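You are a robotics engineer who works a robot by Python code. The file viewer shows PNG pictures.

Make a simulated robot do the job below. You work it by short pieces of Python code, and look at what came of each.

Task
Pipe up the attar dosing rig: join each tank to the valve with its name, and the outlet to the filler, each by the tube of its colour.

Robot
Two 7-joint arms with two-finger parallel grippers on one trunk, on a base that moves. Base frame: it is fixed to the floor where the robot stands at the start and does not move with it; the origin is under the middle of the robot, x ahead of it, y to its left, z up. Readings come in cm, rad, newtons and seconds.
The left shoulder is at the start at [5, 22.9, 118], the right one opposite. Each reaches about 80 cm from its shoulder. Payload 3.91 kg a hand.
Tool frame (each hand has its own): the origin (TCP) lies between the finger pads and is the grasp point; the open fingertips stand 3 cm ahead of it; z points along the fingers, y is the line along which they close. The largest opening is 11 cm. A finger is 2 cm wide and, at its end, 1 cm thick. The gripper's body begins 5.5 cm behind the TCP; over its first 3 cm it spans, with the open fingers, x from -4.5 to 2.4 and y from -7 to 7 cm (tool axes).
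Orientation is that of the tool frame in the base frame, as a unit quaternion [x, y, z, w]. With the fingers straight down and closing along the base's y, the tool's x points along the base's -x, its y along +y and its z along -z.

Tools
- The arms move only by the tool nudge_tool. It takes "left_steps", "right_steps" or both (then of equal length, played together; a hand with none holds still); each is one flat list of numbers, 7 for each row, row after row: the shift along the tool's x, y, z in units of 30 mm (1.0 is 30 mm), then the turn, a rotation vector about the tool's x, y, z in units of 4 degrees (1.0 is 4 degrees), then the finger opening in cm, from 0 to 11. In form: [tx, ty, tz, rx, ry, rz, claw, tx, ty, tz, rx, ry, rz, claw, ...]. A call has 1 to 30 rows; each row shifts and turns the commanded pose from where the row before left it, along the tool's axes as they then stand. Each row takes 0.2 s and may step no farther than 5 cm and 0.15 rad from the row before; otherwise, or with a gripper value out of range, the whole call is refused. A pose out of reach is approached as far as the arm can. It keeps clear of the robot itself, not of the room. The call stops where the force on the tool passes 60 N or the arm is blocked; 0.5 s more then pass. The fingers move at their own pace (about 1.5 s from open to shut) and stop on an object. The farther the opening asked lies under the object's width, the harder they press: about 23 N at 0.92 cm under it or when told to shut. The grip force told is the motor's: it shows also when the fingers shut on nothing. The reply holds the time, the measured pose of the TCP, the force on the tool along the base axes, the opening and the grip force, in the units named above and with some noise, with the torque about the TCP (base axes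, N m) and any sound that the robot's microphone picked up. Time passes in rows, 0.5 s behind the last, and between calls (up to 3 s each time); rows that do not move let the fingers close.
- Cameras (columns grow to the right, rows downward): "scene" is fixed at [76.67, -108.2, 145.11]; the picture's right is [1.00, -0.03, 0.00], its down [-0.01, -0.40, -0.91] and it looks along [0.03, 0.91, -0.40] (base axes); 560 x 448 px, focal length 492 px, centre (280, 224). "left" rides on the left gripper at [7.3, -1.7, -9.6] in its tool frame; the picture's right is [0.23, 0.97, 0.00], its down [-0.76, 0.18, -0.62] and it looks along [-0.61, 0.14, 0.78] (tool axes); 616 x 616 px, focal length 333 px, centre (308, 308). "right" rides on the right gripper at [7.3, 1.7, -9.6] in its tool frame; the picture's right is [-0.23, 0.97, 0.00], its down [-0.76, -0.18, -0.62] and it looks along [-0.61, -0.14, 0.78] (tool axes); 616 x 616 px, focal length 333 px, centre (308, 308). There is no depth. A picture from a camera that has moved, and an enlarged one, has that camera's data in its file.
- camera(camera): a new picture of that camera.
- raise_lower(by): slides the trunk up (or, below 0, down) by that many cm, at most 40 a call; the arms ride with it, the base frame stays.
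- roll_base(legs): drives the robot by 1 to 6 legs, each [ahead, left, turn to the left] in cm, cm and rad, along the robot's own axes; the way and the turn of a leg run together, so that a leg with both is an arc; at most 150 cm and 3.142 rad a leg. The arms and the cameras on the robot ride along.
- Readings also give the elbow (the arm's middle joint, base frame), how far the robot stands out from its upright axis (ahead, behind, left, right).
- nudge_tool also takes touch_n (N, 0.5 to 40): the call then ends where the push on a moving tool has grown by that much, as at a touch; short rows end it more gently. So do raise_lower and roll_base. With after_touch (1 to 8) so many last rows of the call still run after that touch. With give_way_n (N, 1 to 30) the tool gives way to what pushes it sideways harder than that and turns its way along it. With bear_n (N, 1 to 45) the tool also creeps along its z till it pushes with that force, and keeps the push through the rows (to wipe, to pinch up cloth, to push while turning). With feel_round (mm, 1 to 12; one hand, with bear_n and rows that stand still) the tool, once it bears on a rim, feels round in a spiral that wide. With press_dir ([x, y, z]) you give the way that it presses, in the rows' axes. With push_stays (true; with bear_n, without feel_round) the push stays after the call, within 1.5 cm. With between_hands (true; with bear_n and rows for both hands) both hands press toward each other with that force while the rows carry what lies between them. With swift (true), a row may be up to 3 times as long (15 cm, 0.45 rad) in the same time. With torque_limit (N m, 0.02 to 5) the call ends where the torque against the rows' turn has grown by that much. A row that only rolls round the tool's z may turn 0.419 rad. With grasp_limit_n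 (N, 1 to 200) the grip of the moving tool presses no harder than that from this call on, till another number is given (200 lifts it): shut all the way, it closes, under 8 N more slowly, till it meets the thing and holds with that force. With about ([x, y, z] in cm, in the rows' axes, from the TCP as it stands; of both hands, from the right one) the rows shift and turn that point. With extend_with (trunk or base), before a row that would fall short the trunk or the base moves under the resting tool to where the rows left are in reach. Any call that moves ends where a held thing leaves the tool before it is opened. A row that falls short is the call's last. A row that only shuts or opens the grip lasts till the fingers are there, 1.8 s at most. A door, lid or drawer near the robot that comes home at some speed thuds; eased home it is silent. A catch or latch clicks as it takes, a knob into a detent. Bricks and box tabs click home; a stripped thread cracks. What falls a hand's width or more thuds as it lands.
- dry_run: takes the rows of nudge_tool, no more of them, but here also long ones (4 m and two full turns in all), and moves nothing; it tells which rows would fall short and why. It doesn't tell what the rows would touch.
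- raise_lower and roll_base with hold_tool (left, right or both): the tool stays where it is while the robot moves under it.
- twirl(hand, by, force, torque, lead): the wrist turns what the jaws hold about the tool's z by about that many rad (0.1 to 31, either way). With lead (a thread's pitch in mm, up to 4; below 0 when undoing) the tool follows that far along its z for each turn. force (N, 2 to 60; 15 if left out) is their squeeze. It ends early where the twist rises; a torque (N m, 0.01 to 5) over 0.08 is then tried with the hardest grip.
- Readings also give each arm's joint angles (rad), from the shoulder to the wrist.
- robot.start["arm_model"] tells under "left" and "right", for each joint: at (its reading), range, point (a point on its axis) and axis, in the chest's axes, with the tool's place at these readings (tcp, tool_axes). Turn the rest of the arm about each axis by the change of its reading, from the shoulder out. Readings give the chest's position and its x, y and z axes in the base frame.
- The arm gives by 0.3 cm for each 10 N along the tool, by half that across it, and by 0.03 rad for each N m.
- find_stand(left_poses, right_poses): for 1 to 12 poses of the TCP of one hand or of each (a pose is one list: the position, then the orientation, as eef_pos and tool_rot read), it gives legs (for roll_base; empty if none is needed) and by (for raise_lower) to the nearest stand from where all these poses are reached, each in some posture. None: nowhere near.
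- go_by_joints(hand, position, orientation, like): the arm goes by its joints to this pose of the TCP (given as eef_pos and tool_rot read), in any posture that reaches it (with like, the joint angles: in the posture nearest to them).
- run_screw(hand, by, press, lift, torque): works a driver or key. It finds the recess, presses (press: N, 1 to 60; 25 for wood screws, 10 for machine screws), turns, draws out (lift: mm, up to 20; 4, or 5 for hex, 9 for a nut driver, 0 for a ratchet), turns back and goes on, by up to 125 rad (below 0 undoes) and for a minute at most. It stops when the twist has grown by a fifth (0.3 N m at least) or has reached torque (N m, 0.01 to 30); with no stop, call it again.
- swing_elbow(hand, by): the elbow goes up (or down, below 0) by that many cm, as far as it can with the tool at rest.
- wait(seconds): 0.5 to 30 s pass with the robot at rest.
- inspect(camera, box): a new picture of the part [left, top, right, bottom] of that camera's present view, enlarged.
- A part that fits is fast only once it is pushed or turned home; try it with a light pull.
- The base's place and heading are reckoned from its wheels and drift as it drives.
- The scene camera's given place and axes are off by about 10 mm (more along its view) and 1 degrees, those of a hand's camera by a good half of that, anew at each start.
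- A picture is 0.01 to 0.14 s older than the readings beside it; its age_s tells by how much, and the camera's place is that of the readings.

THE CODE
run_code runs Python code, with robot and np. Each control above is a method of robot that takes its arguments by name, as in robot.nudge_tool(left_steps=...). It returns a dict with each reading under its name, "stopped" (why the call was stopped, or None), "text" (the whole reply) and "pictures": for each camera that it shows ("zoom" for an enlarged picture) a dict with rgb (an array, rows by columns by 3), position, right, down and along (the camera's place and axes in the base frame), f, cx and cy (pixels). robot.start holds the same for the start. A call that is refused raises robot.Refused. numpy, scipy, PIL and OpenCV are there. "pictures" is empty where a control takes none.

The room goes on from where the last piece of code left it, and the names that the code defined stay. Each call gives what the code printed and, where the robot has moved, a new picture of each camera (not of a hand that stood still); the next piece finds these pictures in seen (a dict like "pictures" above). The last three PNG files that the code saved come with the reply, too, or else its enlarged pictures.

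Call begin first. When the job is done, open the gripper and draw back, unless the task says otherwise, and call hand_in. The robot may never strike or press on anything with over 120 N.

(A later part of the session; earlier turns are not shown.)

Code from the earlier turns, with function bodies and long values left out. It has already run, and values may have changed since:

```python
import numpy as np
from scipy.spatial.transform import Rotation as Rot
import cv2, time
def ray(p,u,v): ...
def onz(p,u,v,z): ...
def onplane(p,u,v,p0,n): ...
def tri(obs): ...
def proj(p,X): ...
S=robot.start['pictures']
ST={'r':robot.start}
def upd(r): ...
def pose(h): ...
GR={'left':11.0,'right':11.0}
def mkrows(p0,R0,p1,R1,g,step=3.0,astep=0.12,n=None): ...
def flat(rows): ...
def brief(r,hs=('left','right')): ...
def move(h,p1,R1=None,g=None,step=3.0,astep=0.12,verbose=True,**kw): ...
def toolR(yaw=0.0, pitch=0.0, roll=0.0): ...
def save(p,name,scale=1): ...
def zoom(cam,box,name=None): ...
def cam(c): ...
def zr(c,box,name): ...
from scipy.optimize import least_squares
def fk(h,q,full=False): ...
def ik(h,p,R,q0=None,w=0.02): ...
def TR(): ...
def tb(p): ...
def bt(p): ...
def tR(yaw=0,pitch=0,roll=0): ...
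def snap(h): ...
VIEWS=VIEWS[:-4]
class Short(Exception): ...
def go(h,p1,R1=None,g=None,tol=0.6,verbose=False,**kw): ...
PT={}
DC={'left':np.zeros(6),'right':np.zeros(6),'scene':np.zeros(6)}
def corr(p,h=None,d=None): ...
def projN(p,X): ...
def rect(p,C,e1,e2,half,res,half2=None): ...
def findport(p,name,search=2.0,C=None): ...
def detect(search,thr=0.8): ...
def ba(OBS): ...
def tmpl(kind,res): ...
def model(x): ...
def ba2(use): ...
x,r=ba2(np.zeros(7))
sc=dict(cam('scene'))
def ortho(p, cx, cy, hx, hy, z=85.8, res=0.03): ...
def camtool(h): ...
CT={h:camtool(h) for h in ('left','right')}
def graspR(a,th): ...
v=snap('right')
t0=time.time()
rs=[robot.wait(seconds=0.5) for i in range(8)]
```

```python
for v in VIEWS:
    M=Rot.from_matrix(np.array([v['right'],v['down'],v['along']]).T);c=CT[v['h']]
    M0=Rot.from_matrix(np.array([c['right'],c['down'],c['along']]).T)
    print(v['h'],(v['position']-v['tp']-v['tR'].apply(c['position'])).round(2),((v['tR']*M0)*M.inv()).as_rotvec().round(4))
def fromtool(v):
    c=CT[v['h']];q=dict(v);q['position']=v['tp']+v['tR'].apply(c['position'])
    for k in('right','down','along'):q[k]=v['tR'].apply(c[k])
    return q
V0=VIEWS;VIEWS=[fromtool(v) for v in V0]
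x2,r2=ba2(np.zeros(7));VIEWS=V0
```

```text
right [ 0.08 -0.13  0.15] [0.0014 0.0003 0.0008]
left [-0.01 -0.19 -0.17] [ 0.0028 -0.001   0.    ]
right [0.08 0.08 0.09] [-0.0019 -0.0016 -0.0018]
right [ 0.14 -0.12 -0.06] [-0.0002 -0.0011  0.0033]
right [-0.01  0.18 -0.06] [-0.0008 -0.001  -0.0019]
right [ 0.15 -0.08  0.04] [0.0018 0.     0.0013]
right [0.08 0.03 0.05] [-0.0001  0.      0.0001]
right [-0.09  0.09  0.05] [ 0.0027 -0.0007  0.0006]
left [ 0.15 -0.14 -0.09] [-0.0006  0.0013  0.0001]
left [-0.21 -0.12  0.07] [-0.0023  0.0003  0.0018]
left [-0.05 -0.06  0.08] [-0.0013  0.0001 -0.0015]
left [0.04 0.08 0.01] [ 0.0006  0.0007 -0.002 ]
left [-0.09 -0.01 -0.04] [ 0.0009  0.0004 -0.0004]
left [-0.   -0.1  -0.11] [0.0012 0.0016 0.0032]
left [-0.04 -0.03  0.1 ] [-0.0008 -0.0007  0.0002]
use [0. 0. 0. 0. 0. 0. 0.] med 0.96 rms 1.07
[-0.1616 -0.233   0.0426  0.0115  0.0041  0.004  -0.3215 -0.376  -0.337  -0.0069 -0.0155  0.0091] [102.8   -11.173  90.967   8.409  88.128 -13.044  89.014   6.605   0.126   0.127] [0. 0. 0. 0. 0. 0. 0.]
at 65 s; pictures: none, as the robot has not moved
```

```python
def calib_scene():
    obs=[]
    for box in ([340,240,480,380],[290,220,380,380],[335,195,425,300]):
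        z=dict(zoom('scene',box));z['h']='scene'
        for n in PT:
            uv=projN(corr(z),PT[n])
            if not(15<uv[0]<545 and 15<uv[1]<433): continue
            f=findport(corr(z),n,SS)
            if f and f[2]>0.75: obs.append((z,n,f[1],f[2]))
    def ff(d): return np.concatenate([(projN(corr(z,d=d),PT[n])-uv)*492/z['f'] for z,n,uv,s in obs]+[d[:3]*0.05])
    s=least_squares(ff,DC['scene'],loss='soft_l1',f_scale=0.3);DC['scene']=s.x
    print(s.x.round(4),[(o[1],round(float(e),2)) for o,e in zip(obs,np.linalg.norm(s.fun[:-3].reshape(-1,2),axis=1))])
sc=dict(S['scene']);sc['h']='scene'
man=[('T_FILLER',460,360),('T_ALCOHOL',438,332),('T_SANDAL',420,307),('V_SANDAL',360,352),('V_OUTLET',350,330),('V_AMBER',302,230)]
s=least_squares(lambda d:np.concatenate([projN(corr(sc,d=d),PT[n])-[u,v] for n,u,v in man]+[d[:3]*1.0]),np.zeros(6));DC['scene']=s.x;print(s.x,s.fun.round(1))
go('right',tb([80,-20,108]),tR(45,35,180))
SS=0.8;calib_scene()
sc=corr(sc)
for (u,v),y in [((95,365),-11),((135,362),-11),((178,395),-11),((92,280),-20),((132,130),-20),((100,400),-28),((50,355),-28)]:
    print((u,v),bt(onplane(sc,u,v,tb([0,y,0]),tb([0,1,0]))).round(1))
print(bt(onz(sc,187,447,85)),bt(onz(sc,196,226,85)))
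```

```text
[-0.56393239  0.81775883 -0.53074265  0.00269    -0.00854228  0.00149032] [ 0.4  1.3 -0.1 -0.9 -1.  -1.3  0.2  0.5 -0.2  0.3  0.6  0.1 -0.6  0.8 -0.5]
[-0.3467  1.0979 -1.0234  0.0045 -0.0149 -0.0125] [('T_SAFFRON', 0.06), ('T_JASMINE', 0.03), ('T_SANDAL', 0.09), ('T_ALCOHOL', 0.07), ('T_FILLER', 0.02), ('V_ALCOHOL', 0.03), ('V_SAFFRON', 0.04), ('V_OUTLET', 0.05), ('V_SANDAL', 0.04), ('T_SAFFRON', 0.06), ('T_JASMINE', 0.03), ('T_SANDAL', 0.09), ('V_AMBER', 0.07), ('V_OUD', 0.05), ('V_ROSE', 0.04), ('V_MUSK', 0.02), ('V_JASMINE', 0.04), ('V_ALCOHOL', 0.03), ('V_SAFFRON', 0.04), ('V_OUTLET', 0.05), ('V_SANDAL', 0.04), ('T_SAFFRON', 0.06), ('T_JASMINE', 0.03), ('V_MUSK', 0.02), ('V_JASMINE', 0.04), ('V_ALCOHOL', 0.03)]
(95, 365) [ 28.9 -11.   60. ]
(135, 362) [ 38.9 -11.   59.9]
(178, 395) [ 49.  -11.   47.5]
(92, 280) [ 34.2 -20.   90. ]
(132, 130) [ 46.4 -20.  122.7]
(100, 400) [ 33.8 -28.   63.5]
(50, 355) [ 25.4 -28.   77. ]
[ 55.76171258 -63.55979004  85.        ] [55.75889818 18.07960327 85.        ]
at 67 s; pictures: scene, right, 115_zoom.png, 116_zoom.png, 117_zoom.png
```

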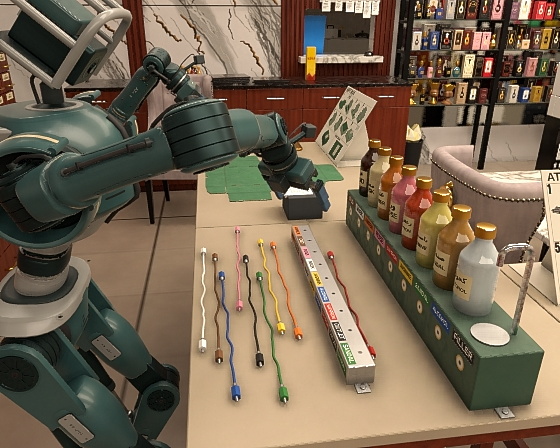

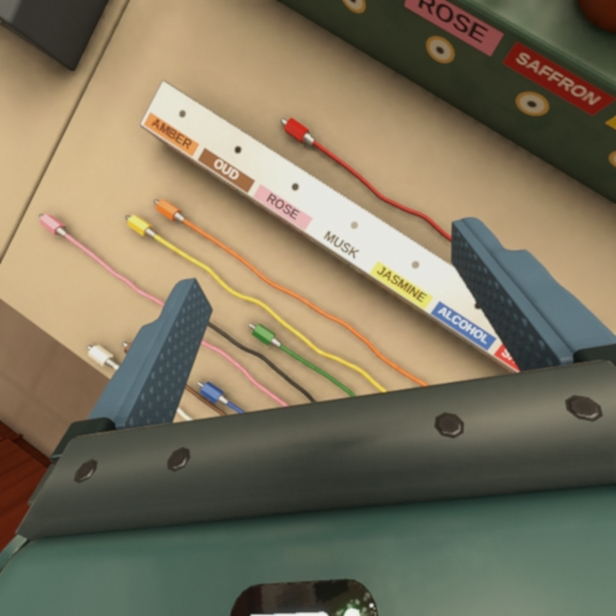

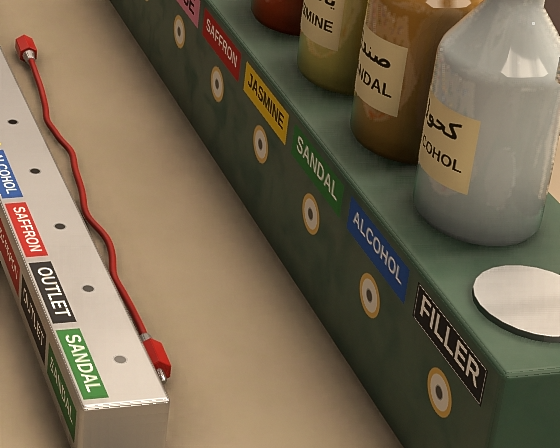

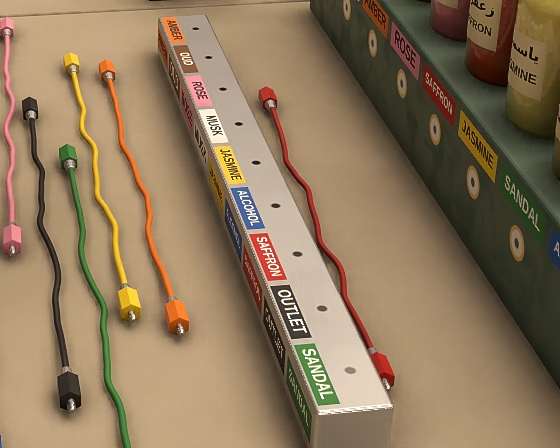

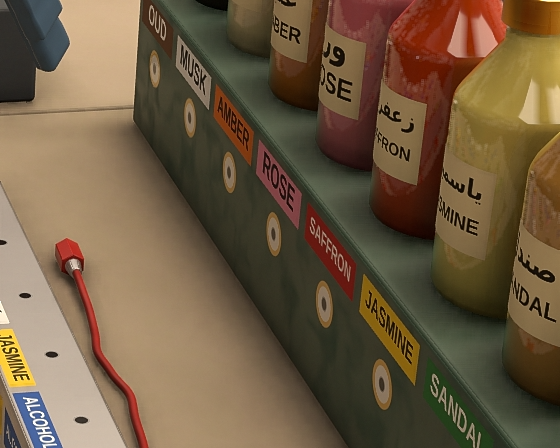

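```python
PW={n:bt(PT[n]) for n in PT}
REG={'left':np.array([0.128,0,0,0]),'right':np.array([0.128,0,0,0]),'scene':np.array([0.128,0,0,0])}
def toW(h,p,reg=None):
    g=REG[h] if reg is None else reg
    return Rot.from_euler('z',-g[0]).apply(np.array(p)-g[1:])
def toB(h,p):
    g=REG[h];return Rot.from_euler('z',g[0]).apply(np.array(p,float))+g[1:]
def RW(h): return Rot.from_euler('z',-REG[h][0])
def pose(h):
    r=ST['r']; return toW(h,r[h+'_eef_pos']), RW(h)*Rot.from_quat(r[h+'_tool_rot'])
def W(p,h,reg=None):
    g=REG[h] if reg is None else reg
    q=corr(p,h);R=Rot.from_euler('z',-g[0]);q['position']=toW(h,q['position'],g)
    for k in('right','down','along'):q[k]=R.apply(q[k])
    q['h']=h;q['raw']=p
    return q
def look(h): return W(cam(h),h)
def zl(h,X,half_px=52,name=None,p=None):
    # enlarged view round table point X
    if p is None: p=look(h)
    u,v=projN(p,X);w,hh=(560,448) if h=='scene' else (616,616)
    hy=half_px*hh/w
    u=np.clip(u,half_px,w-half_px);v=np.clip(v,hy,hh-hy)
    z=W(zoom(h,[round(u-half_px),round(v-hy),round(u+half_px),round(v+hy)]),h)
    if name: save(z,name)
    return z
EX,EY,EZ=np.eye(3)
def findport(p,name,search=0.8,C=None):
    kind=name[0];res=0.03
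    C=PW[name] if C is None else C
    e1=-EY;e2=-EZ if kind=='T' else -EX
    t,hh=tmpl(kind,res)
    if (C-p['position'])@p['along']<3: return None
    im=rect(p,C,e1,e2,search+hh,res)
    g=cv2.cvtColor(im,cv2.COLOR_RGB2GRAY).astype(np.float32)
    m=cv2.matchTemplate(g,t,cv2.TM_CCOEFF_NORMED)
    j,i=np.unravel_index(m.argmax(),m.shape)
    X=C+e1*(i*res-search)+e2*(j*res-search)
    return X,projN(p,X),m.max(),im
def portobs(p,search=1.2,thr=0.82):
    o=[]
    for n in PW:
        uv=projN(p,PW[n])
        if not(8<uv[0]<608 and 8<uv[1]<430): continue
        f=findport(p,n,search)
        if f and f[2]>thr:o.append((n,f[1],f[0]))
    return o
def register(h,views,search=1.5,apply=True):
    obs=[(p['raw'],o) for p in views for o in portobs(W(p['raw'],h),search)]
    def ff(g): return np.concatenate([projN(W(raw,h,g),PW[o[0]])-o[1] for raw,o in obs])
    s=least_squares(ff,REG[h],loss='soft_l1',f_scale=0.7,x_scale=[.01,1,1,1])
    print(h,len(obs),'reg',s.x.round(4),'rms',np.sqrt((s.fun**2).mean()).round(2))
    if apply: REG[h]=s.x
def ortho(p,cx,cy,hx,hy,z=85.8,res=0.03):
    return rect(p,np.array([cx,cy,z],float),-EY,-EX,hy,res,hx)
def brief(r,hs=('left','right')):
    for h in hs:
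        p=toW(h,r[h+'_eef_pos']);R=RW(h)*Rot.from_quat(r[h+'_tool_rot'])
        print('t=%.1f %s stop=%s p=%s z=%s F=%s w=%s gf=%s j=%s'%(r['clock'],h,r['stopped'],p.round(2),R.apply(EZ).round(2),RW(h).apply(r[h+'_force']).round(1),r[h+'_gripper_width'],r[h+'_finger_force'],np.round(r[h+'_joint angles'],2).tolist()))
tR=toolR
r=upd(robot.roll_base(legs=[[7,0,0]]));print(r['robot x, y, heading'],r['stopped'],toW('right',r['chest position']))
go('right',[80,-36,106],tR(0,50,180));vr=[look('right')]
go('right',[84,-22,106],tR(45,35,180));vr.append(look('right'))
go('left',[76,6,108],tR(0,50,180));vl=[look('left')]
go('left',[74,14,114],tR(-20,45,180));vl.append(look('left'))
register('right',vr);register('left',vl)
print(cam('scene')['position'])
```

```text
[38.97, -14.88, 0.106] None [ 36.91554717 -19.71357089 118.07      ]
clock: 72.6
left_eef_pos: [68.47, 25.86, 114.91]
left_tool_rot: [0.916, 0.062, 0.395, -0.027]
left_force: [0.0, -0.6, -0.7]
left_wrist_torque: [-0.02, -0.02, -0.04]
left_gripper_width: 10.99
left_finger_force: 0.0
left_joint angles: [2.379, 1.881, -1.742, 2.508, -1.73, 1.478, 0.656]
left_elbow: [33.52, 37.95, 111.92]
left hand out of reach, approached as far as the arm can: row 3 (row 3: joint 4 at its end (1 is at the shoulder); short by 2.5 cm and 0.017 rad)
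right_eef_pos: [86.31, -11.05, 105.86]
right_tool_rot: [0.858, 0.419, 0.266, -0.132]
right_force: [-0.1, 0.2, 0.2]
right_wrist_torque: [-0.02, 0.02, -0.01]
right_gripper_width: 10.99
right_finger_force: 0.0
right_joint angles: [2.053, 0.501, -2.004, 1.943, -1.63, 0.754, 0.716]
right_elbow: [73.06, -47.57, 130.16]
left joints allow a turn about the tool's z of: [3.665, -2.269]
trunk travel left (down, up): [-40.0, 10.3]
robot x, y, heading: [39.0, -14.88, 0.107]
stands out: [53.7, 29.5, 59.4, 42.9]
chest position: [38.87, -14.9, 117.85]
chest axes: [[0.9944, 0.1054, 0.0], [-0.1054, 0.9944, 0.0], [0.0, 0.0, 1.0]]
Traceback (most recent call last):
  File "code23", line 65, in <module>
    go('left',[76,6,108],tR(0,50,180));vl=[look('left')]
    ~~^^^^^^^^^^^^^^^^^^^^^^^^^^^^^^^^
  File "code13", line 9, in go
    print(r['text']); raise Short('%s e=%.2f a=%.3f %s'%(h,e,a,r['stopped']))
                      ^^^^^^^^^^^^^^^^^^^^^^^^^^^^^^^^^^^^^^^^^^^^^^^^^^^^^^^
Short: left e=13.77 a=0.059 None
at 73 s; pictures: scene, right, left
```

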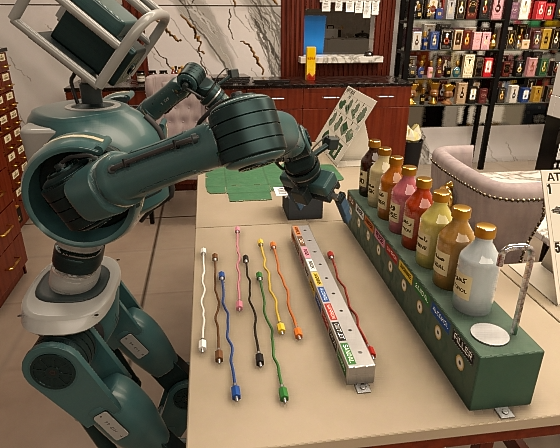

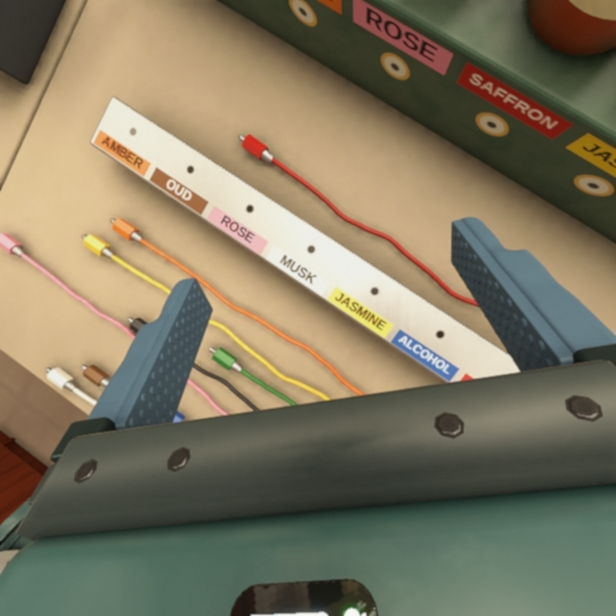

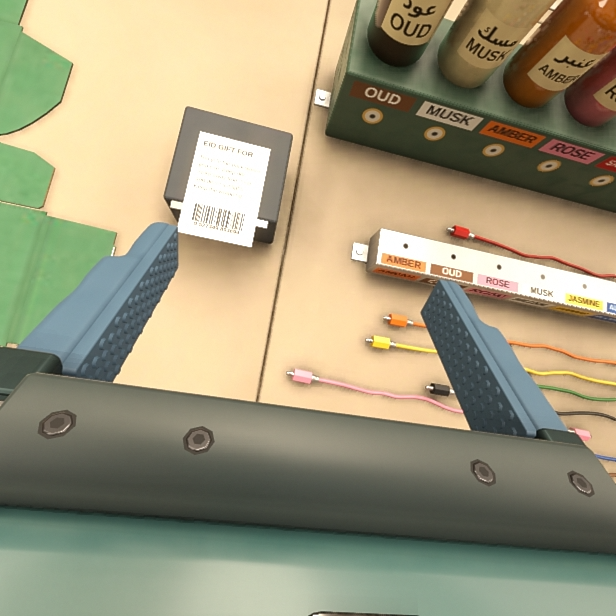

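```python
go('left',[82,18,112],tR(-20,45,180));vl=[look('left')]
go('left',[84,8,108],tR(0,50,180));vl.append(look('left'))
go('left',[76,28,116],tR(0,30,180))
register('right',vr);register('left',vl)
print(cam('scene')['position'])
```

```text
right 22 reg [0.1284 0.0504 0.0198 0.0832] rms 0.39
left 18 reg [ 0.1288  0.0415 -0.0427  0.1039] rms 0.49
[  76.67 -108.2   145.11]
at 77 s; pictures: scene, left
```

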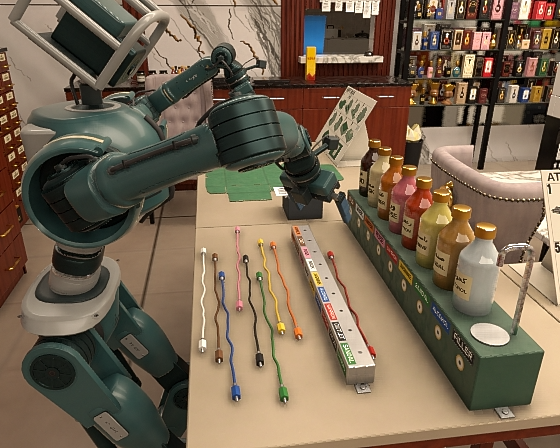

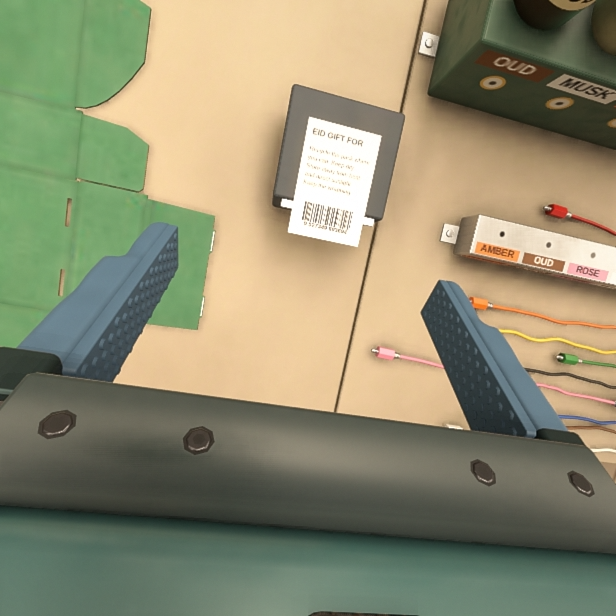

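```python
from scipy.optimize import minimize
from scipy.ndimage import map_coordinates
PL=dict(L=2.2,AF=1.4,pin=0.85)
def axes_from(a,roll=0.):
    a=np.array(a,float)/np.linalg.norm(a)
    ref=EZ if abs(a[2])<0.8 else -EX
    s=np.cross(ref,a);s/=np.linalg.norm(s);u=np.cross(a,s)
    return a,s*np.cos(roll)+u*np.sin(roll),u*np.cos(roll)-s*np.sin(roll)
def plugverts(c,a,roll=0.,L=None,AF=None):
    L=L or PL['L'];AF=AF or PL['AF'];a,s,u=axes_from(a,roll);r=AF/np.sqrt(3)
    return np.array([c+a*e*L/2+r*(np.cos(k*np.pi/3)*u+np.sin(k*np.pi/3)*s) for e in(1,-1) for k in range(6)])
def prep(p,sig):
    return cv2.GaussianBlur(cv2.cvtColor(p['rgb'],cv2.COLOR_RGB2LAB).astype(np.float32)*np.array([0.6,1.3,1.3],np.float32),(0,0),sig)
def edgescore(p,img,V,d):
    uv=projN(p,V).astype(np.float32);hu=cv2.convexHull(uv)[:,0,:]
    A=hu;B=np.roll(hu,-1,0);ln=np.linalg.norm(B-A,axis=1)+1e-6
    t=np.linspace(0.08,0.92,10)[None,:,None];P=A[:,None]+(B-A)[:,None]*t
    n=((B-A)/ln[:,None])[:,::-1]*[1,-1]
    P1=(P+d*n[:,None]-.5).astype(np.float32);P2=(P-d*n[:,None]-.5).astype(np.float32)
    c1=cv2.remap(img,P1[...,0],P1[...,1],cv2.INTER_LINEAR);c2=cv2.remap(img,P2[...,0],P2[...,1],cv2.INTER_LINEAR)
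    g=np.sqrt(np.linalg.norm(c1-c2,axis=-1))
    return (g.mean(1)*ln).sum()/ln.sum()
def avec(yaw,el=0.): return np.array([np.cos(yaw)*np.cos(el),np.sin(yaw)*np.cos(el),np.sin(el)])
def fitplug(ps,c,yaw,el=0.,roll=0.,free=(0,1,3),search=0.5):
    x=np.array([*c,yaw,el,roll,PL['L'],PL['AF']],float);sc=np.array([1,1,1,.7,.7,2,1,1.]);free=list(free)
    pxcm=[p['f']/((np.array(c)-p['position'])@p['along']) for p in ps]
    for lev in (0.12,0.05,0.02):
        imgs=[prep(p,max(0.8,lev*k)) for p,k in zip(ps,pxcm)]
        def f(y):
            xx=x.copy();xx[free]+=y*sc[free]
            V=plugverts(xx[:3],avec(xx[3],xx[4]),xx[5],xx[6],xx[7])
            return -sum(edgescore(p,im,V,max(1.5,1.5*lev*k)) for p,im,k in zip(ps,imgs,pxcm))
        n=len(free);starts=[np.zeros(n)]
        if lev==0.12 and search>0:
            rng=np.random.default_rng(0);cand=rng.uniform(-search,search,(600,n))*[1 if i<3 else 0.5 for i in free]
            starts+=list(cand[np.argsort([f(y) for y in cand])[:3]])
        best=min((minimize(f,y0,method='Nelder-Mead',options=dict(initial_simplex=np.vstack([y0,y0+np.eye(n)*lev]),xatol=2e-3,fatol=1e-3)) for y0 in starts),key=lambda s:s.fun)
        x[free]+=best.x*sc[free]
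    return x,-best.fun/len(ps)
def drawplug(p,x,img=None,col=(0,255,255)):
    im=p['rgb'].copy() if img is None else img
    a=avec(x[3],x[4]);V=plugverts(x[:3],a,x[5],x[6],x[7]);uv=projN(p,V)-.5
    hu=cv2.convexHull(uv.astype(np.float32))[:,0,:]
    cv2.polylines(im,[np.round(hu*16).astype(np.int32)],True,col,1,cv2.LINE_AA,4)
    t=projN(p,x[:3]+a*(x[6]/2+PL['pin']))-.5;cv2.drawMarker(im,tuple(int(round(k)) for k in t),col,cv2.MARKER_CROSS,12,1)
    return im
def hcat(ims):
    H=max(i.shape[0] for i in ims)
    return np.hstack([np.pad(i,((0,H-i.shape[0]),(0,0),(0,0))) for i in ims])
c0=np.array([91.1,-7.05,85.8])
zs=zl('scene',c0,47)
go('right',[91.1,-9,96],graspR(EY,55),g=3.0,verbose=True)
zr_=zl('right',c0,60)
x,s=fitplug([zr_,zs],c0,np.pi/2,free=(0,1,2,3,6,7));print(x.round(3),s)
save(hcat([drawplug(zr_,x),drawplug(zs,x)]),'a.png')
```

```text
t=79.1 right stop=None p=[91.2  -8.92 95.91] z=[ 0.    0.57 -0.82] F=[-1.  -1.  -1.3] w=2.97 gf=0.1 j=[1.52, 0.04, -1.7, 1.02, -1.13, 0.96, -0.78]
[91.034 -7.172 85.667  1.521  0.     0.     2.194  1.345] 5.33065128326416
at 79 s; pictures: scene, right, a.png
```

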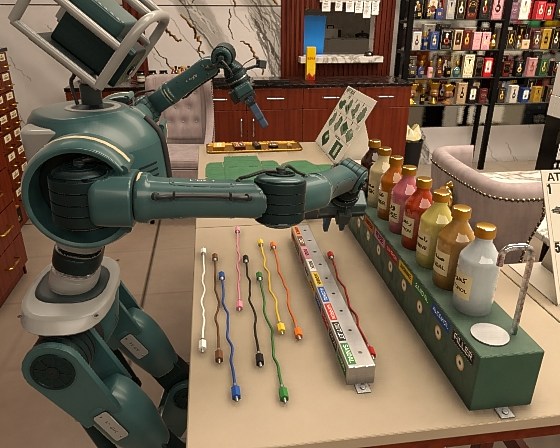

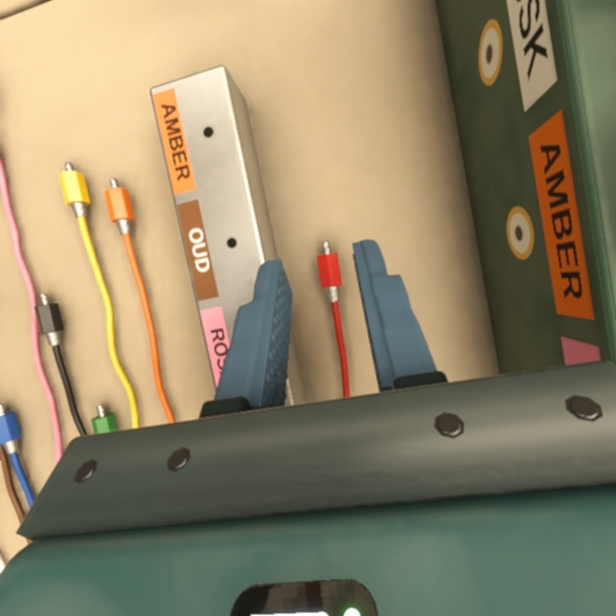

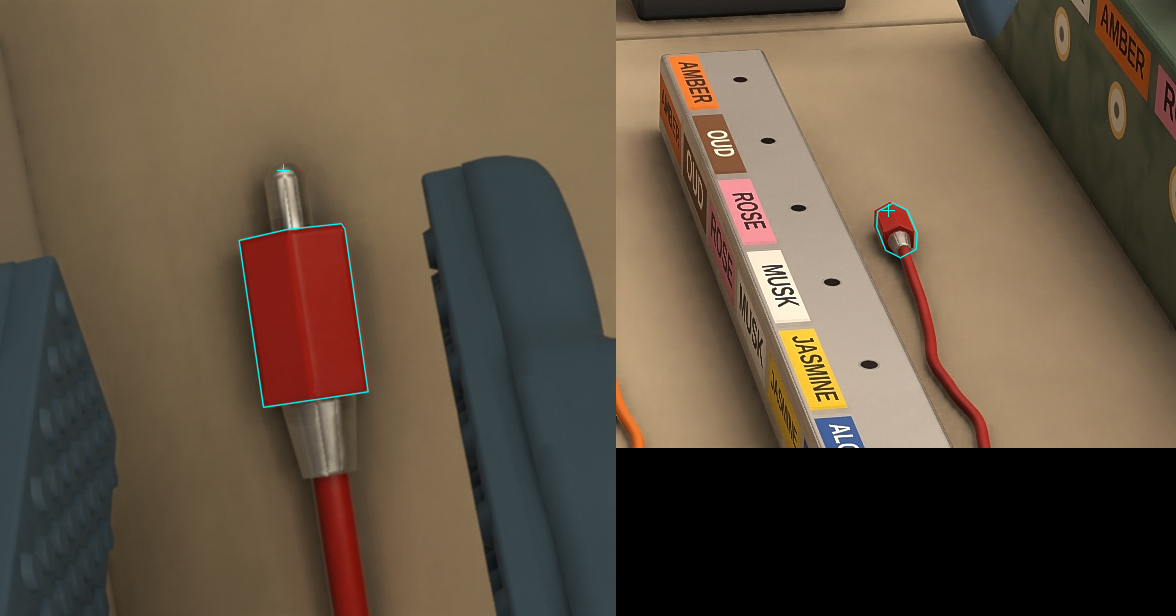

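```python
PL.update(L=2.2,AF=1.35,pin=0.92)
def graspP(c,a,th,lift=0.1,fw=0.12):
    t=np.radians(th)
    f=np.sin(t)+3*np.cos(t)+fw-PL['L']/2
    p=np.array(c)-a*f;p[2]=85.0+lift+np.cos(t)+3*np.sin(t)
    return p
def rel(h,d,g=None,n=1,**kw):
    p,R=pose(h)
    if g is None:g=GR[h]
    GR[h]=g
    t=R.inv().apply(np.array(d,float))/3/n
    r=upd(robot.nudge_tool(**{h+'_steps':flat([list(t)+[0,0,0,g]]*n)},**kw));return r
a=avec(x[3]);Rg=graspR(a,55);Pg=graspP(x[:3],a,55);print(Pg)
go('right',Pg+[0,0,2.5],Rg,g=2.8,verbose=True,step=1.5)
z1=zl('right',x[:3],90);x1,s=fitplug([z1],x[:3],x[3],search=0.2);print(x1.round(3),s)
r=rel('right',[0,0,-3.0],n=12,touch_n=3);brief(r,['right']);print(r['text'])
z2=zl('right',x[:3],90)
save(hcat([drawplug(z1,x1),drawplug(z2,x1)]),'a.png')
```

```text
[90.95633111 -8.72974535 88.13103257]
t=80.3 right stop=None p=[90.84 -8.73 90.77] z=[ 0.03  0.57 -0.82] F=[ 0.1  0.9 -0.4] w=2.79 gf=0.0 j=[1.43, 0.03, -1.74, 1.0, -1.18, 0.86, -0.76]
[90.978 -7.275 85.667  1.528  0.     0.     2.2    1.35 ] 6.234745502471924
t=83.0 right stop=None p=[90.9  -8.74 88.03] z=[ 0.03  0.57 -0.82] F=[-1.   0.1  1.9] w=2.79 gf=0.1 j=[1.37, 0.01, -1.74, 0.94, -1.19, 0.84, -0.81]
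clock: 83.0
left_eef_pos: [71.66, 37.43, 116.12]
left_tool_rot: [0.965, 0.062, 0.256, -0.016]
left_force: [0.8, 0.3, 0.3]
left_wrist_torque: [0.01, 0.02, -0.03]
left_gripper_width: 10.99
left_finger_force: 0.0
left_joint angles: [2.386, 1.695, -1.799, 1.943, -1.592, 1.646, 0.272]
left_elbow: [37.3, 39.26, 116.04]
right_eef_pos: [91.32, 2.99, 88.11]
right_tool_rot: [0.645, 0.703, 0.204, -0.221]
right_force: [-1.0, 0.0, 1.9]
right_wrist_torque: [0.0, 0.09, 0.03]
right_gripper_width: 2.79
right_finger_force: 0.1
right_joint angles: [1.374, 0.01, -1.742, 0.942, -1.189, 0.84, -0.812]
right_elbow: [76.39, -32.2, 111.21]
right joints allow a turn about the tool's z of: [4.363, -2.094]
trunk travel left (down, up): [-40.0, 10.3]
robot x, y, heading: [39.0, -14.88, 0.106]
stands out: [59.5, 29.5, 59.4, 29.5]
chest position: [39.13, -14.84, 117.72]
chest axes: [[0.9944, 0.1053, 0.0002], [-0.1053, 0.9944, 0.0001], [-0.0002, -0.0001, 1.0]]
at 83 s; pictures: scene, right, a.png
```

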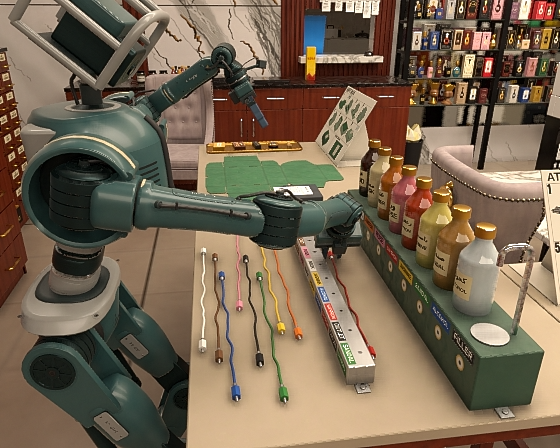

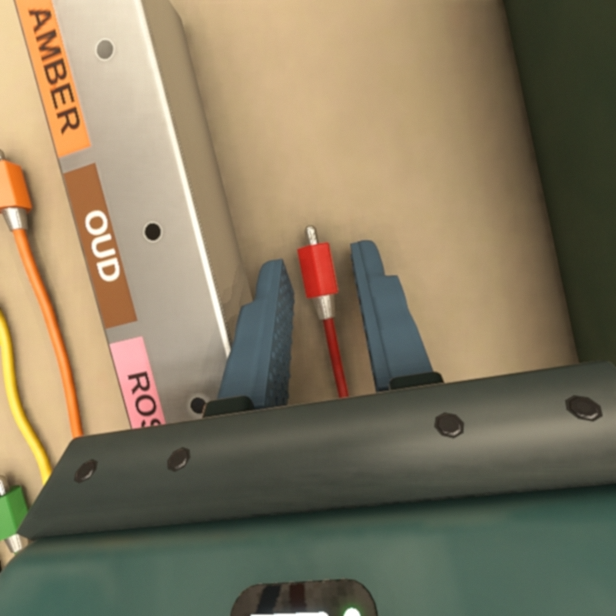

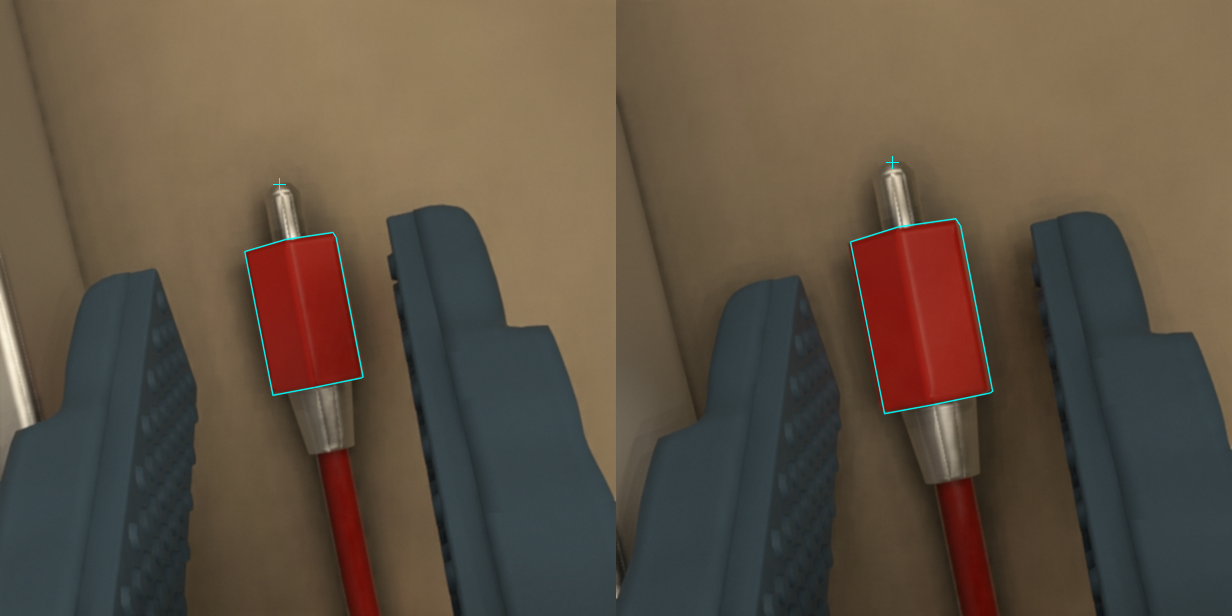

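```python
r=rel('right',[0.05,0,0.3]);brief(r,['right'])
r=rel('right',[0,0,0],g=0.0);brief(r,['right'])
r=upd(robot.wait(seconds=0.5));brief(r,['right'])
def toolcam(h,z):
    # zoom picture z expressed in the tool frame (from the fixed mount)
    full=z['raw'];c=corr(CT[h],h);q=dict(z)
    for k in('position','right','down','along'):q[k]=c[k]
    return q
z2=zl('right',x1[:3],90);x2,s=fitplug([z2],x1[:3],x1[3],search=0.2);print(x2.round(3),s)
p_,R_=pose('right');print('in tool',R_.inv().apply(x2[:3]-p_),R_.inv().apply(avec(x2[3])))
r=rel('right',[0,0,8],n=6);brief(r,['right'])
z3=W(zoom('right',[230,180,410,360]),'right')
save(hcat([drawplug(z2,x2),z3['rgb']]),'a.png')
```

```text
t=83.6 right stop=None p=[90.94 -8.8  88.22] z=[ 0.03  0.57 -0.82] F=[ 0.2 -0.7 -0.5] w=2.79 gf=0.0 j=[1.38, 0.01, -1.74, 0.95, -1.19, 0.84, -0.81]
t=84.1 right stop=None p=[90.94 -8.8  88.23] z=[ 0.03  0.57 -0.82] F=[ 0.4 -1.  -1.4] w=1.46 gf=23.4 j=[1.38, 0.01, -1.74, 0.95, -1.19, 0.84, -0.81]
t=84.6 right stop=None p=[90.94 -8.81 88.23] z=[ 0.03  0.57 -0.82] F=[-0.4 -0.3  0.3] w=1.46 gf=22.7 j=[1.38, 0.01, -1.74, 0.95, -1.19, 0.84, -0.81]
[91.096 -7.179 85.667  1.516  0.     0.     2.2    1.35 ] 5.539302349090576
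in tool [-0.12964247  0.0809209   3.03444415] [0.81914745 0.01141422 0.57346942]
t=86.3 right stop=None p=[90.91 -8.88 96.18] z=[ 0.03  0.57 -0.82] F=[-0.   0.7  0.2] w=1.46 gf=23.5 j=[1.52, 0.06, -1.72, 1.06, -1.16, 0.92, -0.71]
at 86 s; pictures: scene, right, a.png
```

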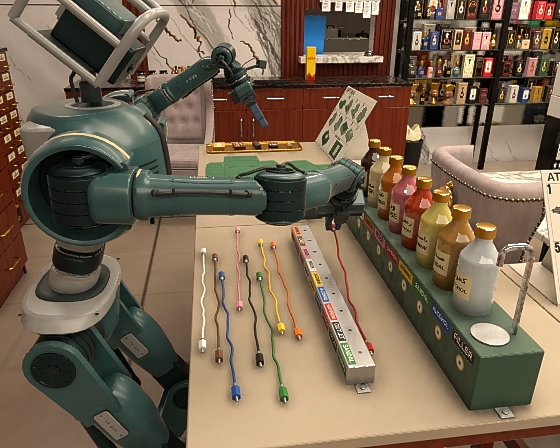

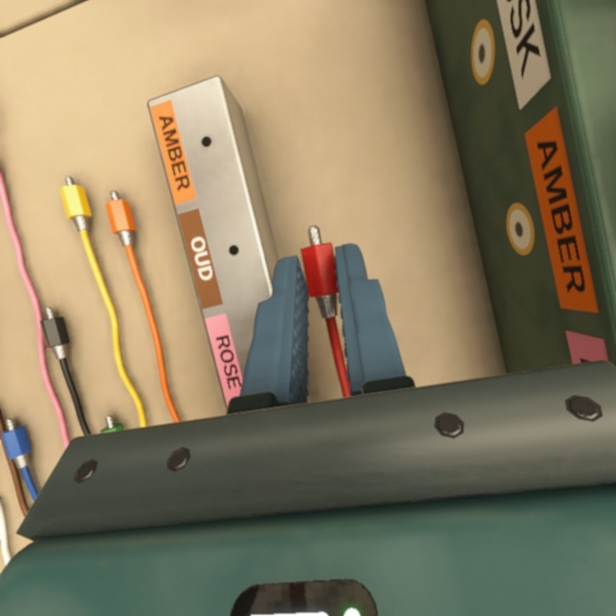

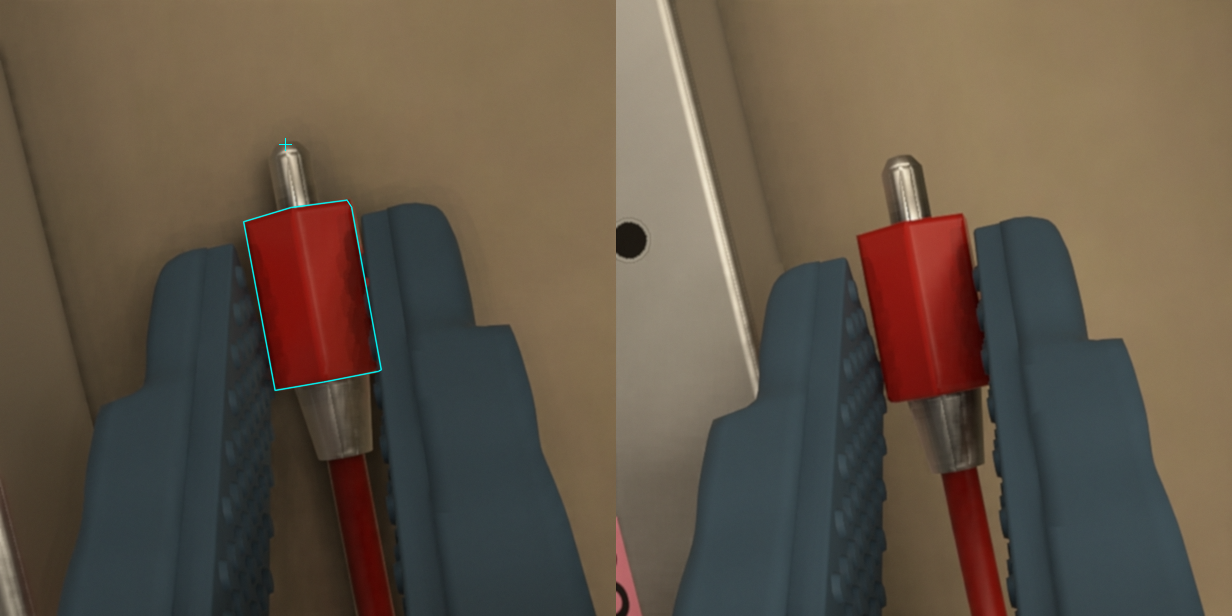

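```python
HOLD={'right':(np.array([-0.13,0.08,3.03]),np.array([0.819,0.011,0.573]))}
go('right',[90,-18,108],graspR(avec(np.radians(60)),55),verbose=True)
s1=zoom('scene',[240,130,440,400])
go('right',[86,-24,108],graspR(EX,55),verbose=True)
s2=zoom('scene',[240,130,440,400])
save(hcat([s1['rgb'],s2['rgb']]),'a.png')
```

```text
t=87.8 right stop=None p=[ 89.95 -18.05 108.12] z=[ 0.29  0.5  -0.82] F=[ 0.1  1.5 -0.4] w=1.46 gf=23.1 j=[1.91, 0.38, -1.86, 1.56, -1.3, 0.81, 0.07]
t=90.1 right stop=None p=[ 85.98 -23.86 107.82] z=[ 0.57 -0.   -0.82] F=[ 0.2 -0.   0.1] w=1.46 gf=22.9 j=[2.23, 0.26, -2.11, 1.88, -1.69, 1.04, 1.61]
at 90 s; pictures: scene, right, a.png
```

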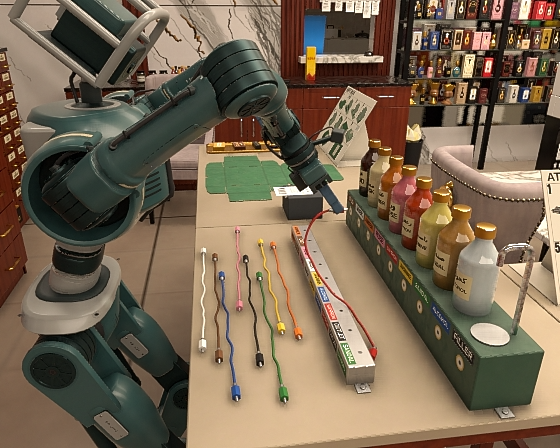

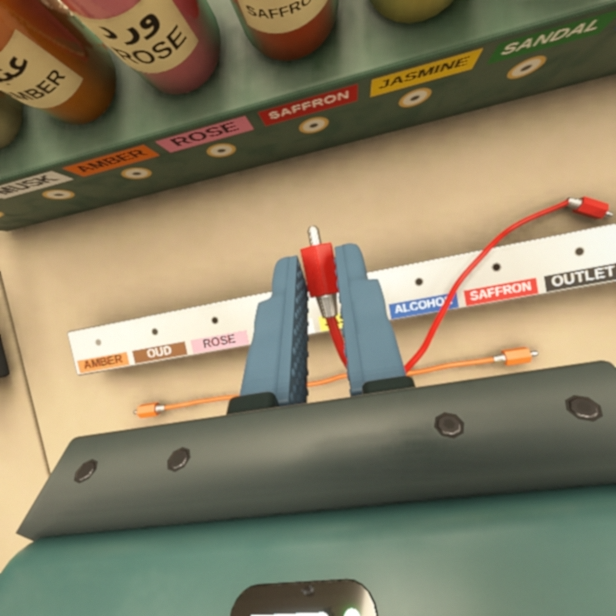

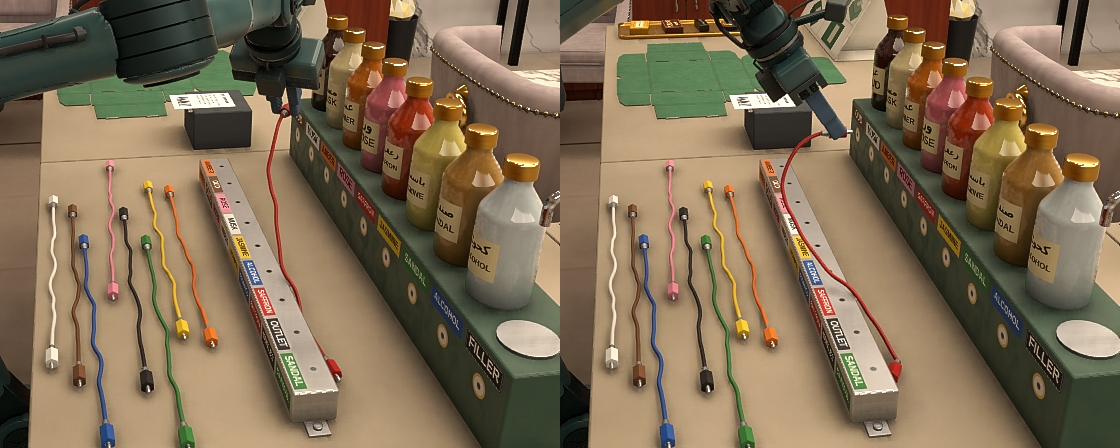

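```python
go('right',[95,-36,122],graspR(EX,55),verbose=True,step=2)
s1=cam('scene')
go('right',[94,-36,134],graspR(EX,55),verbose=True,step=2)
save(s1,'a.png')
```

```text
t=92.7 right stop=None p=[ 95.04 -36.08 121.96] z=[ 0.58  0.   -0.82] F=[ 1.  -1.  -0.7] w=1.46 gf=22.8 j=[2.31, 0.51, -2.04, 1.49, -1.41, 1.17, 0.91]
t=94.5 right stop=None p=[ 93.83 -35.97 134.13] z=[ 0.58  0.   -0.82] F=[ 0.  -0.4 -0.9] w=1.46 gf=23.0 j=[2.42, 0.4, -1.93, 1.18, -1.25, 1.4, 0.7]
at 95 s; pictures: scene, right, a.png
```

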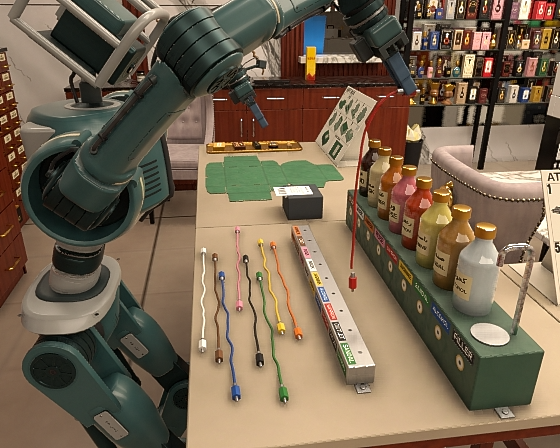

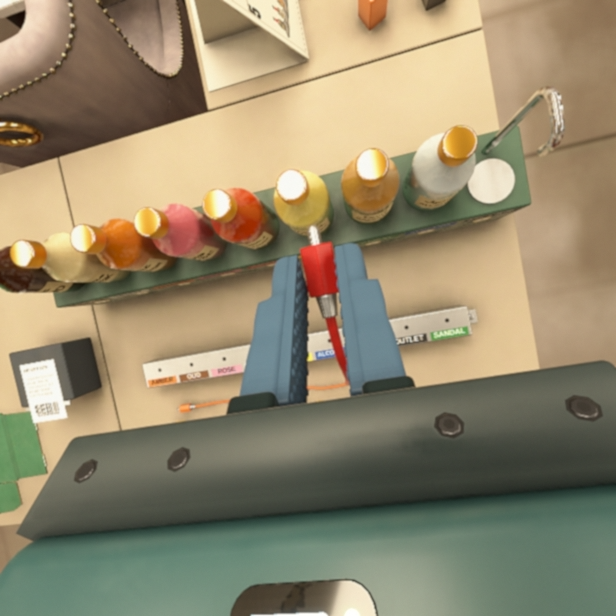

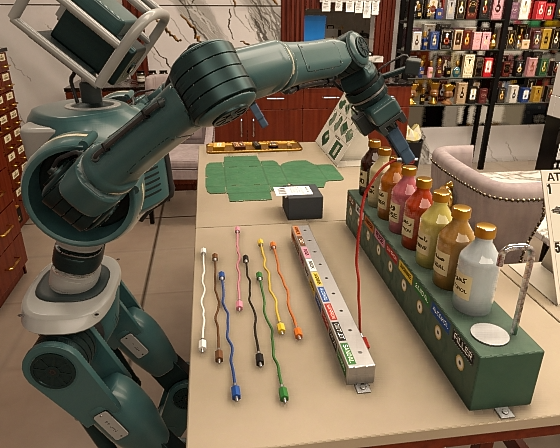

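```python
def path(h,wps,step=2.0,astep=0.1,g=None,**kw):
    p,R=pose(h);rows=[]
    if g is None:g=GR[h]
    GR[h]=g
    for P,Rn in wps:
        P=np.array(P,float);Rn=R if Rn is None else Rn
        rows+=mkrows(p,R,P,Rn,g,step,astep);p,R=P,Rn
    for i in range(0,len(rows),30):
        r=upd(robot.nudge_tool(**{h+'_steps':flat(rows[i:i+30])},**kw))
        if r['stopped'] or 'out of reach' in r['text']: print(r['text']);raise Short('path')
    brief(r,[h]);return r
path('right',[([88,-3,130],graspR(EX,55))]);robot.wait(seconds=1.5)
s1=zoom('scene',[200,80,440,340])
path('right',[([88,-3,124],None),([88,-9,119],graspR(avec(-0.3),55)),([88,-20,108],graspR(avec(-0.5),55))],step=1.5)
s2=zoom('scene',[200,80,440,340])
save(hcat([s1['rgb'],s2['rgb']]),'a.png')
```

```text
clock: 101.0
left_eef_pos: [71.72, 37.41, 116.0]
left_tool_rot: [0.965, 0.062, 0.256, -0.016]
left_force: [0.5, 1.0, -0.3]
left_wrist_torque: [0.01, -0.04, 0.02]
left_gripper_width: 10.99
left_finger_force: 0.0
left_joint angles: [2.382, 1.7, -1.805, 1.948, -1.595, 1.639, 0.272]
left_elbow: [37.27, 38.9, 116.25]
right_eef_pos: [89.05, 4.51, 130.43]
right_tool_rot: [0.951, 0.061, 0.302, -0.021]
right_force: [0.7, -0.3, -1.2]
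right_wrist_torque: [0.02, -0.03, 0.02]
right_gripper_width: 1.46
right_finger_force: 22.9
right_joint angles: [2.361, -0.332, -1.854, 0.738, -1.199, 1.459, 1.012]
right_elbow: [65.59, -23.26, 137.81]
right hand out of reach, approached as far as the arm can: row 16 (row 16: the arm would meet the robot's body; short by 2.0 cm and 0.0 rad)
right joints allow a turn about the tool's z of: [0.349, -4.014]
trunk travel left (down, up): [-40.0, 10.3]
robot x, y, heading: [39.0, -14.88, 0.106]
stands out: [54.3, 29.5, 59.4, 29.5]
chest position: [39.08, -14.93, 117.91]
chest axes: [[0.9944, 0.1053, 0.0], [-0.1053, 0.9944, 0.0003], [0.0001, -0.0003, 1.0]]
Traceback (most recent call last):
  File "code30", line 13, in <module>
    path('right',[([88,-3,130],graspR(EX,55))]);robot.wait(seconds=1.5)
    ~~~~^^^^^^^^^^^^^^^^^^^^^^^^^^^^^^^^^^^^^^^
  File "code30", line 11, in path
    if r['stopped'] or 'out of reach' in r['text']: print(r['text']);raise Short('path')
                                                                     ^^^^^^^^^^^^^^^^^^^
Short: path
at 101 s; pictures: scene, right
```

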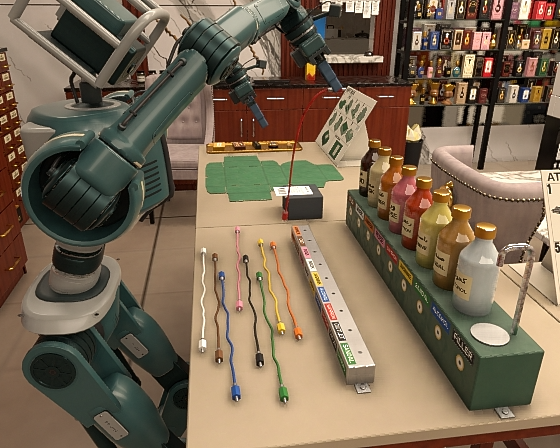

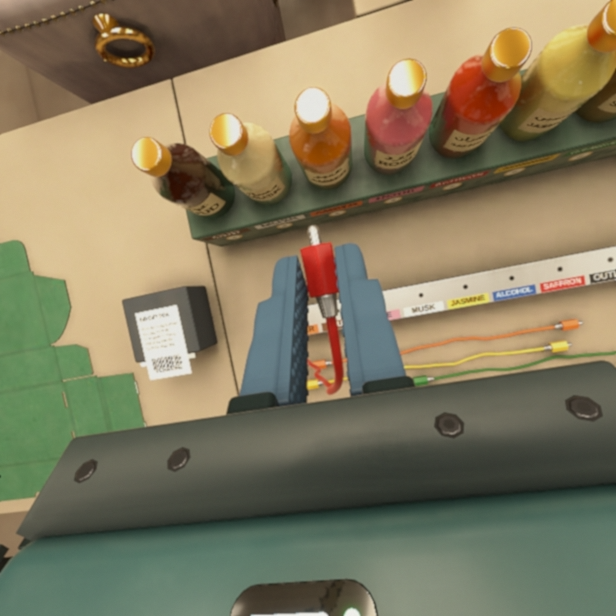

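```python
sc=W(seen['scene'],'scene');print(pose('right')[0],onplane(sc,286,219,[0,-7,0],EY))
path('right',[([89.5,-7.5,124],None),([89,-13,118],graspR(avec(-0.25),55))],step=1.5)
s1=zoom('scene',[200,80,440,340])
path('right',[([88,-23,106],graspR(avec(-0.5),55))],step=1.5)
s2=zoom('scene',[200,80,440,340])
save(hcat([s1['rgb'],s2['rgb']]),'a.png')
```

```text
[ 88.84182718  -6.94400599 130.34681758] [79.03885019 -7.         96.60250318]
t=106.6 right stop=None p=[ 88.9  -13.11 117.98] z=[ 0.55 -0.15 -0.82] F=[0.6 0.3 0.2] w=1.46 gf=23.1 j=[2.34, -0.17, -2.05, 1.25, -1.26, 1.28, 1.51]
t=109.3 right stop=None p=[ 88.01 -23.02 105.89] z=[ 0.51 -0.27 -0.82] F=[-0.1 -0.9  0.6] w=1.46 gf=22.4 j=[2.27, -0.04, -2.28, 1.62, -1.43, 1.12, 1.96]
at 109 s; pictures: scene, right, a.png
```

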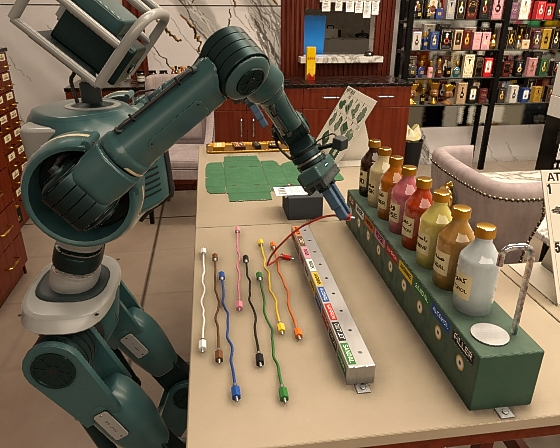

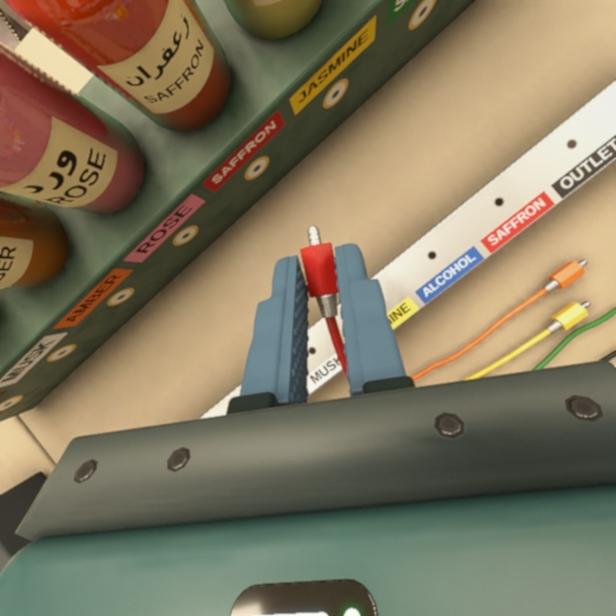

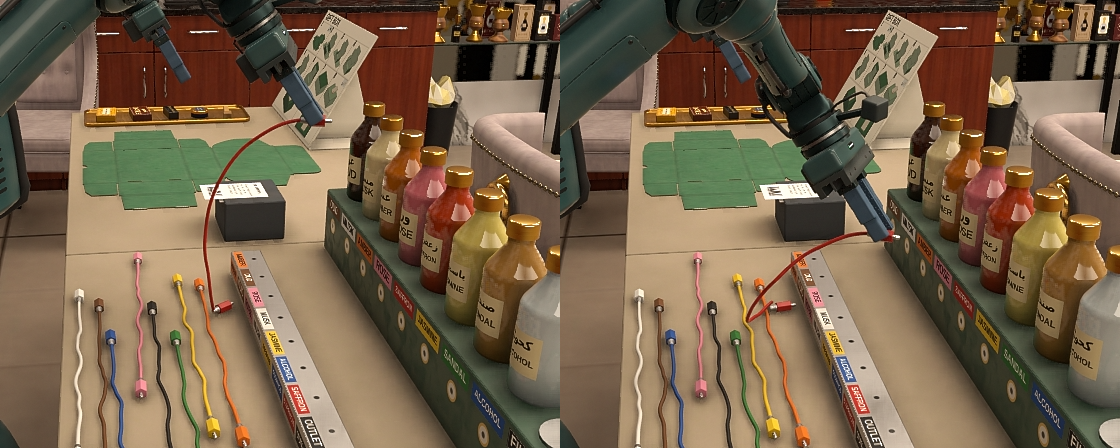

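```python
def portdir(n): return EX if n[0]=='T' else -EZ
def tcp_for(h,n,R,gap):
    c=PW[n]-portdir(n)*(PL['L']/2+PL['pin']+gap)
    return c-R.apply(HOLD[h][0])
Ri=graspR(EX,55);n='T_SAFFRON'
path('right',[([90,-24,99],Ri),(tcp_for('right',n,Ri,3),Ri),(tcp_for('right',n,Ri,1.0),Ri)],step=1.5)
def plugnow(h):
    p,R=pose(h);c=p+R.apply(HOLD[h][0]);a=R.apply(HOLD[h][1])
    return c,a
c,a=plugnow('right');print(c,a)
zh=zl('right',c+a*1.5,70);zs=zl('scene',c+a*1.5,30)
x0=np.array([*c,np.arctan2(a[1],a[0]),np.arcsin(a[2]),0,2.2,1.35])
def mark(im,p,X,col=(255,0,255)):
    t=projN(p,X)-.5;cv2.drawMarker(im,tuple(int(round(k)) for k in t),col,cv2.MARKER_TILTED_CROSS,10,1);return im
save(hcat([mark(drawplug(q,x0),q,PW[n]) for q in(zh,zs)]),'a.png')
```

```text
t=113.4 right stop=None p=[ 95.74 -24.12  93.76] z=[ 0.57 -0.   -0.82] F=[-1.  -0.1  0.6] w=1.46 gf=22.6 j=[1.81, 0.15, -2.2, 1.45, -1.94, 0.88, 1.54]
[ 97.3696552  -24.20383953  91.19972666] [ 0.99948719 -0.01537372  0.00011049]
at 113 s; pictures: scene, right, a.png
```

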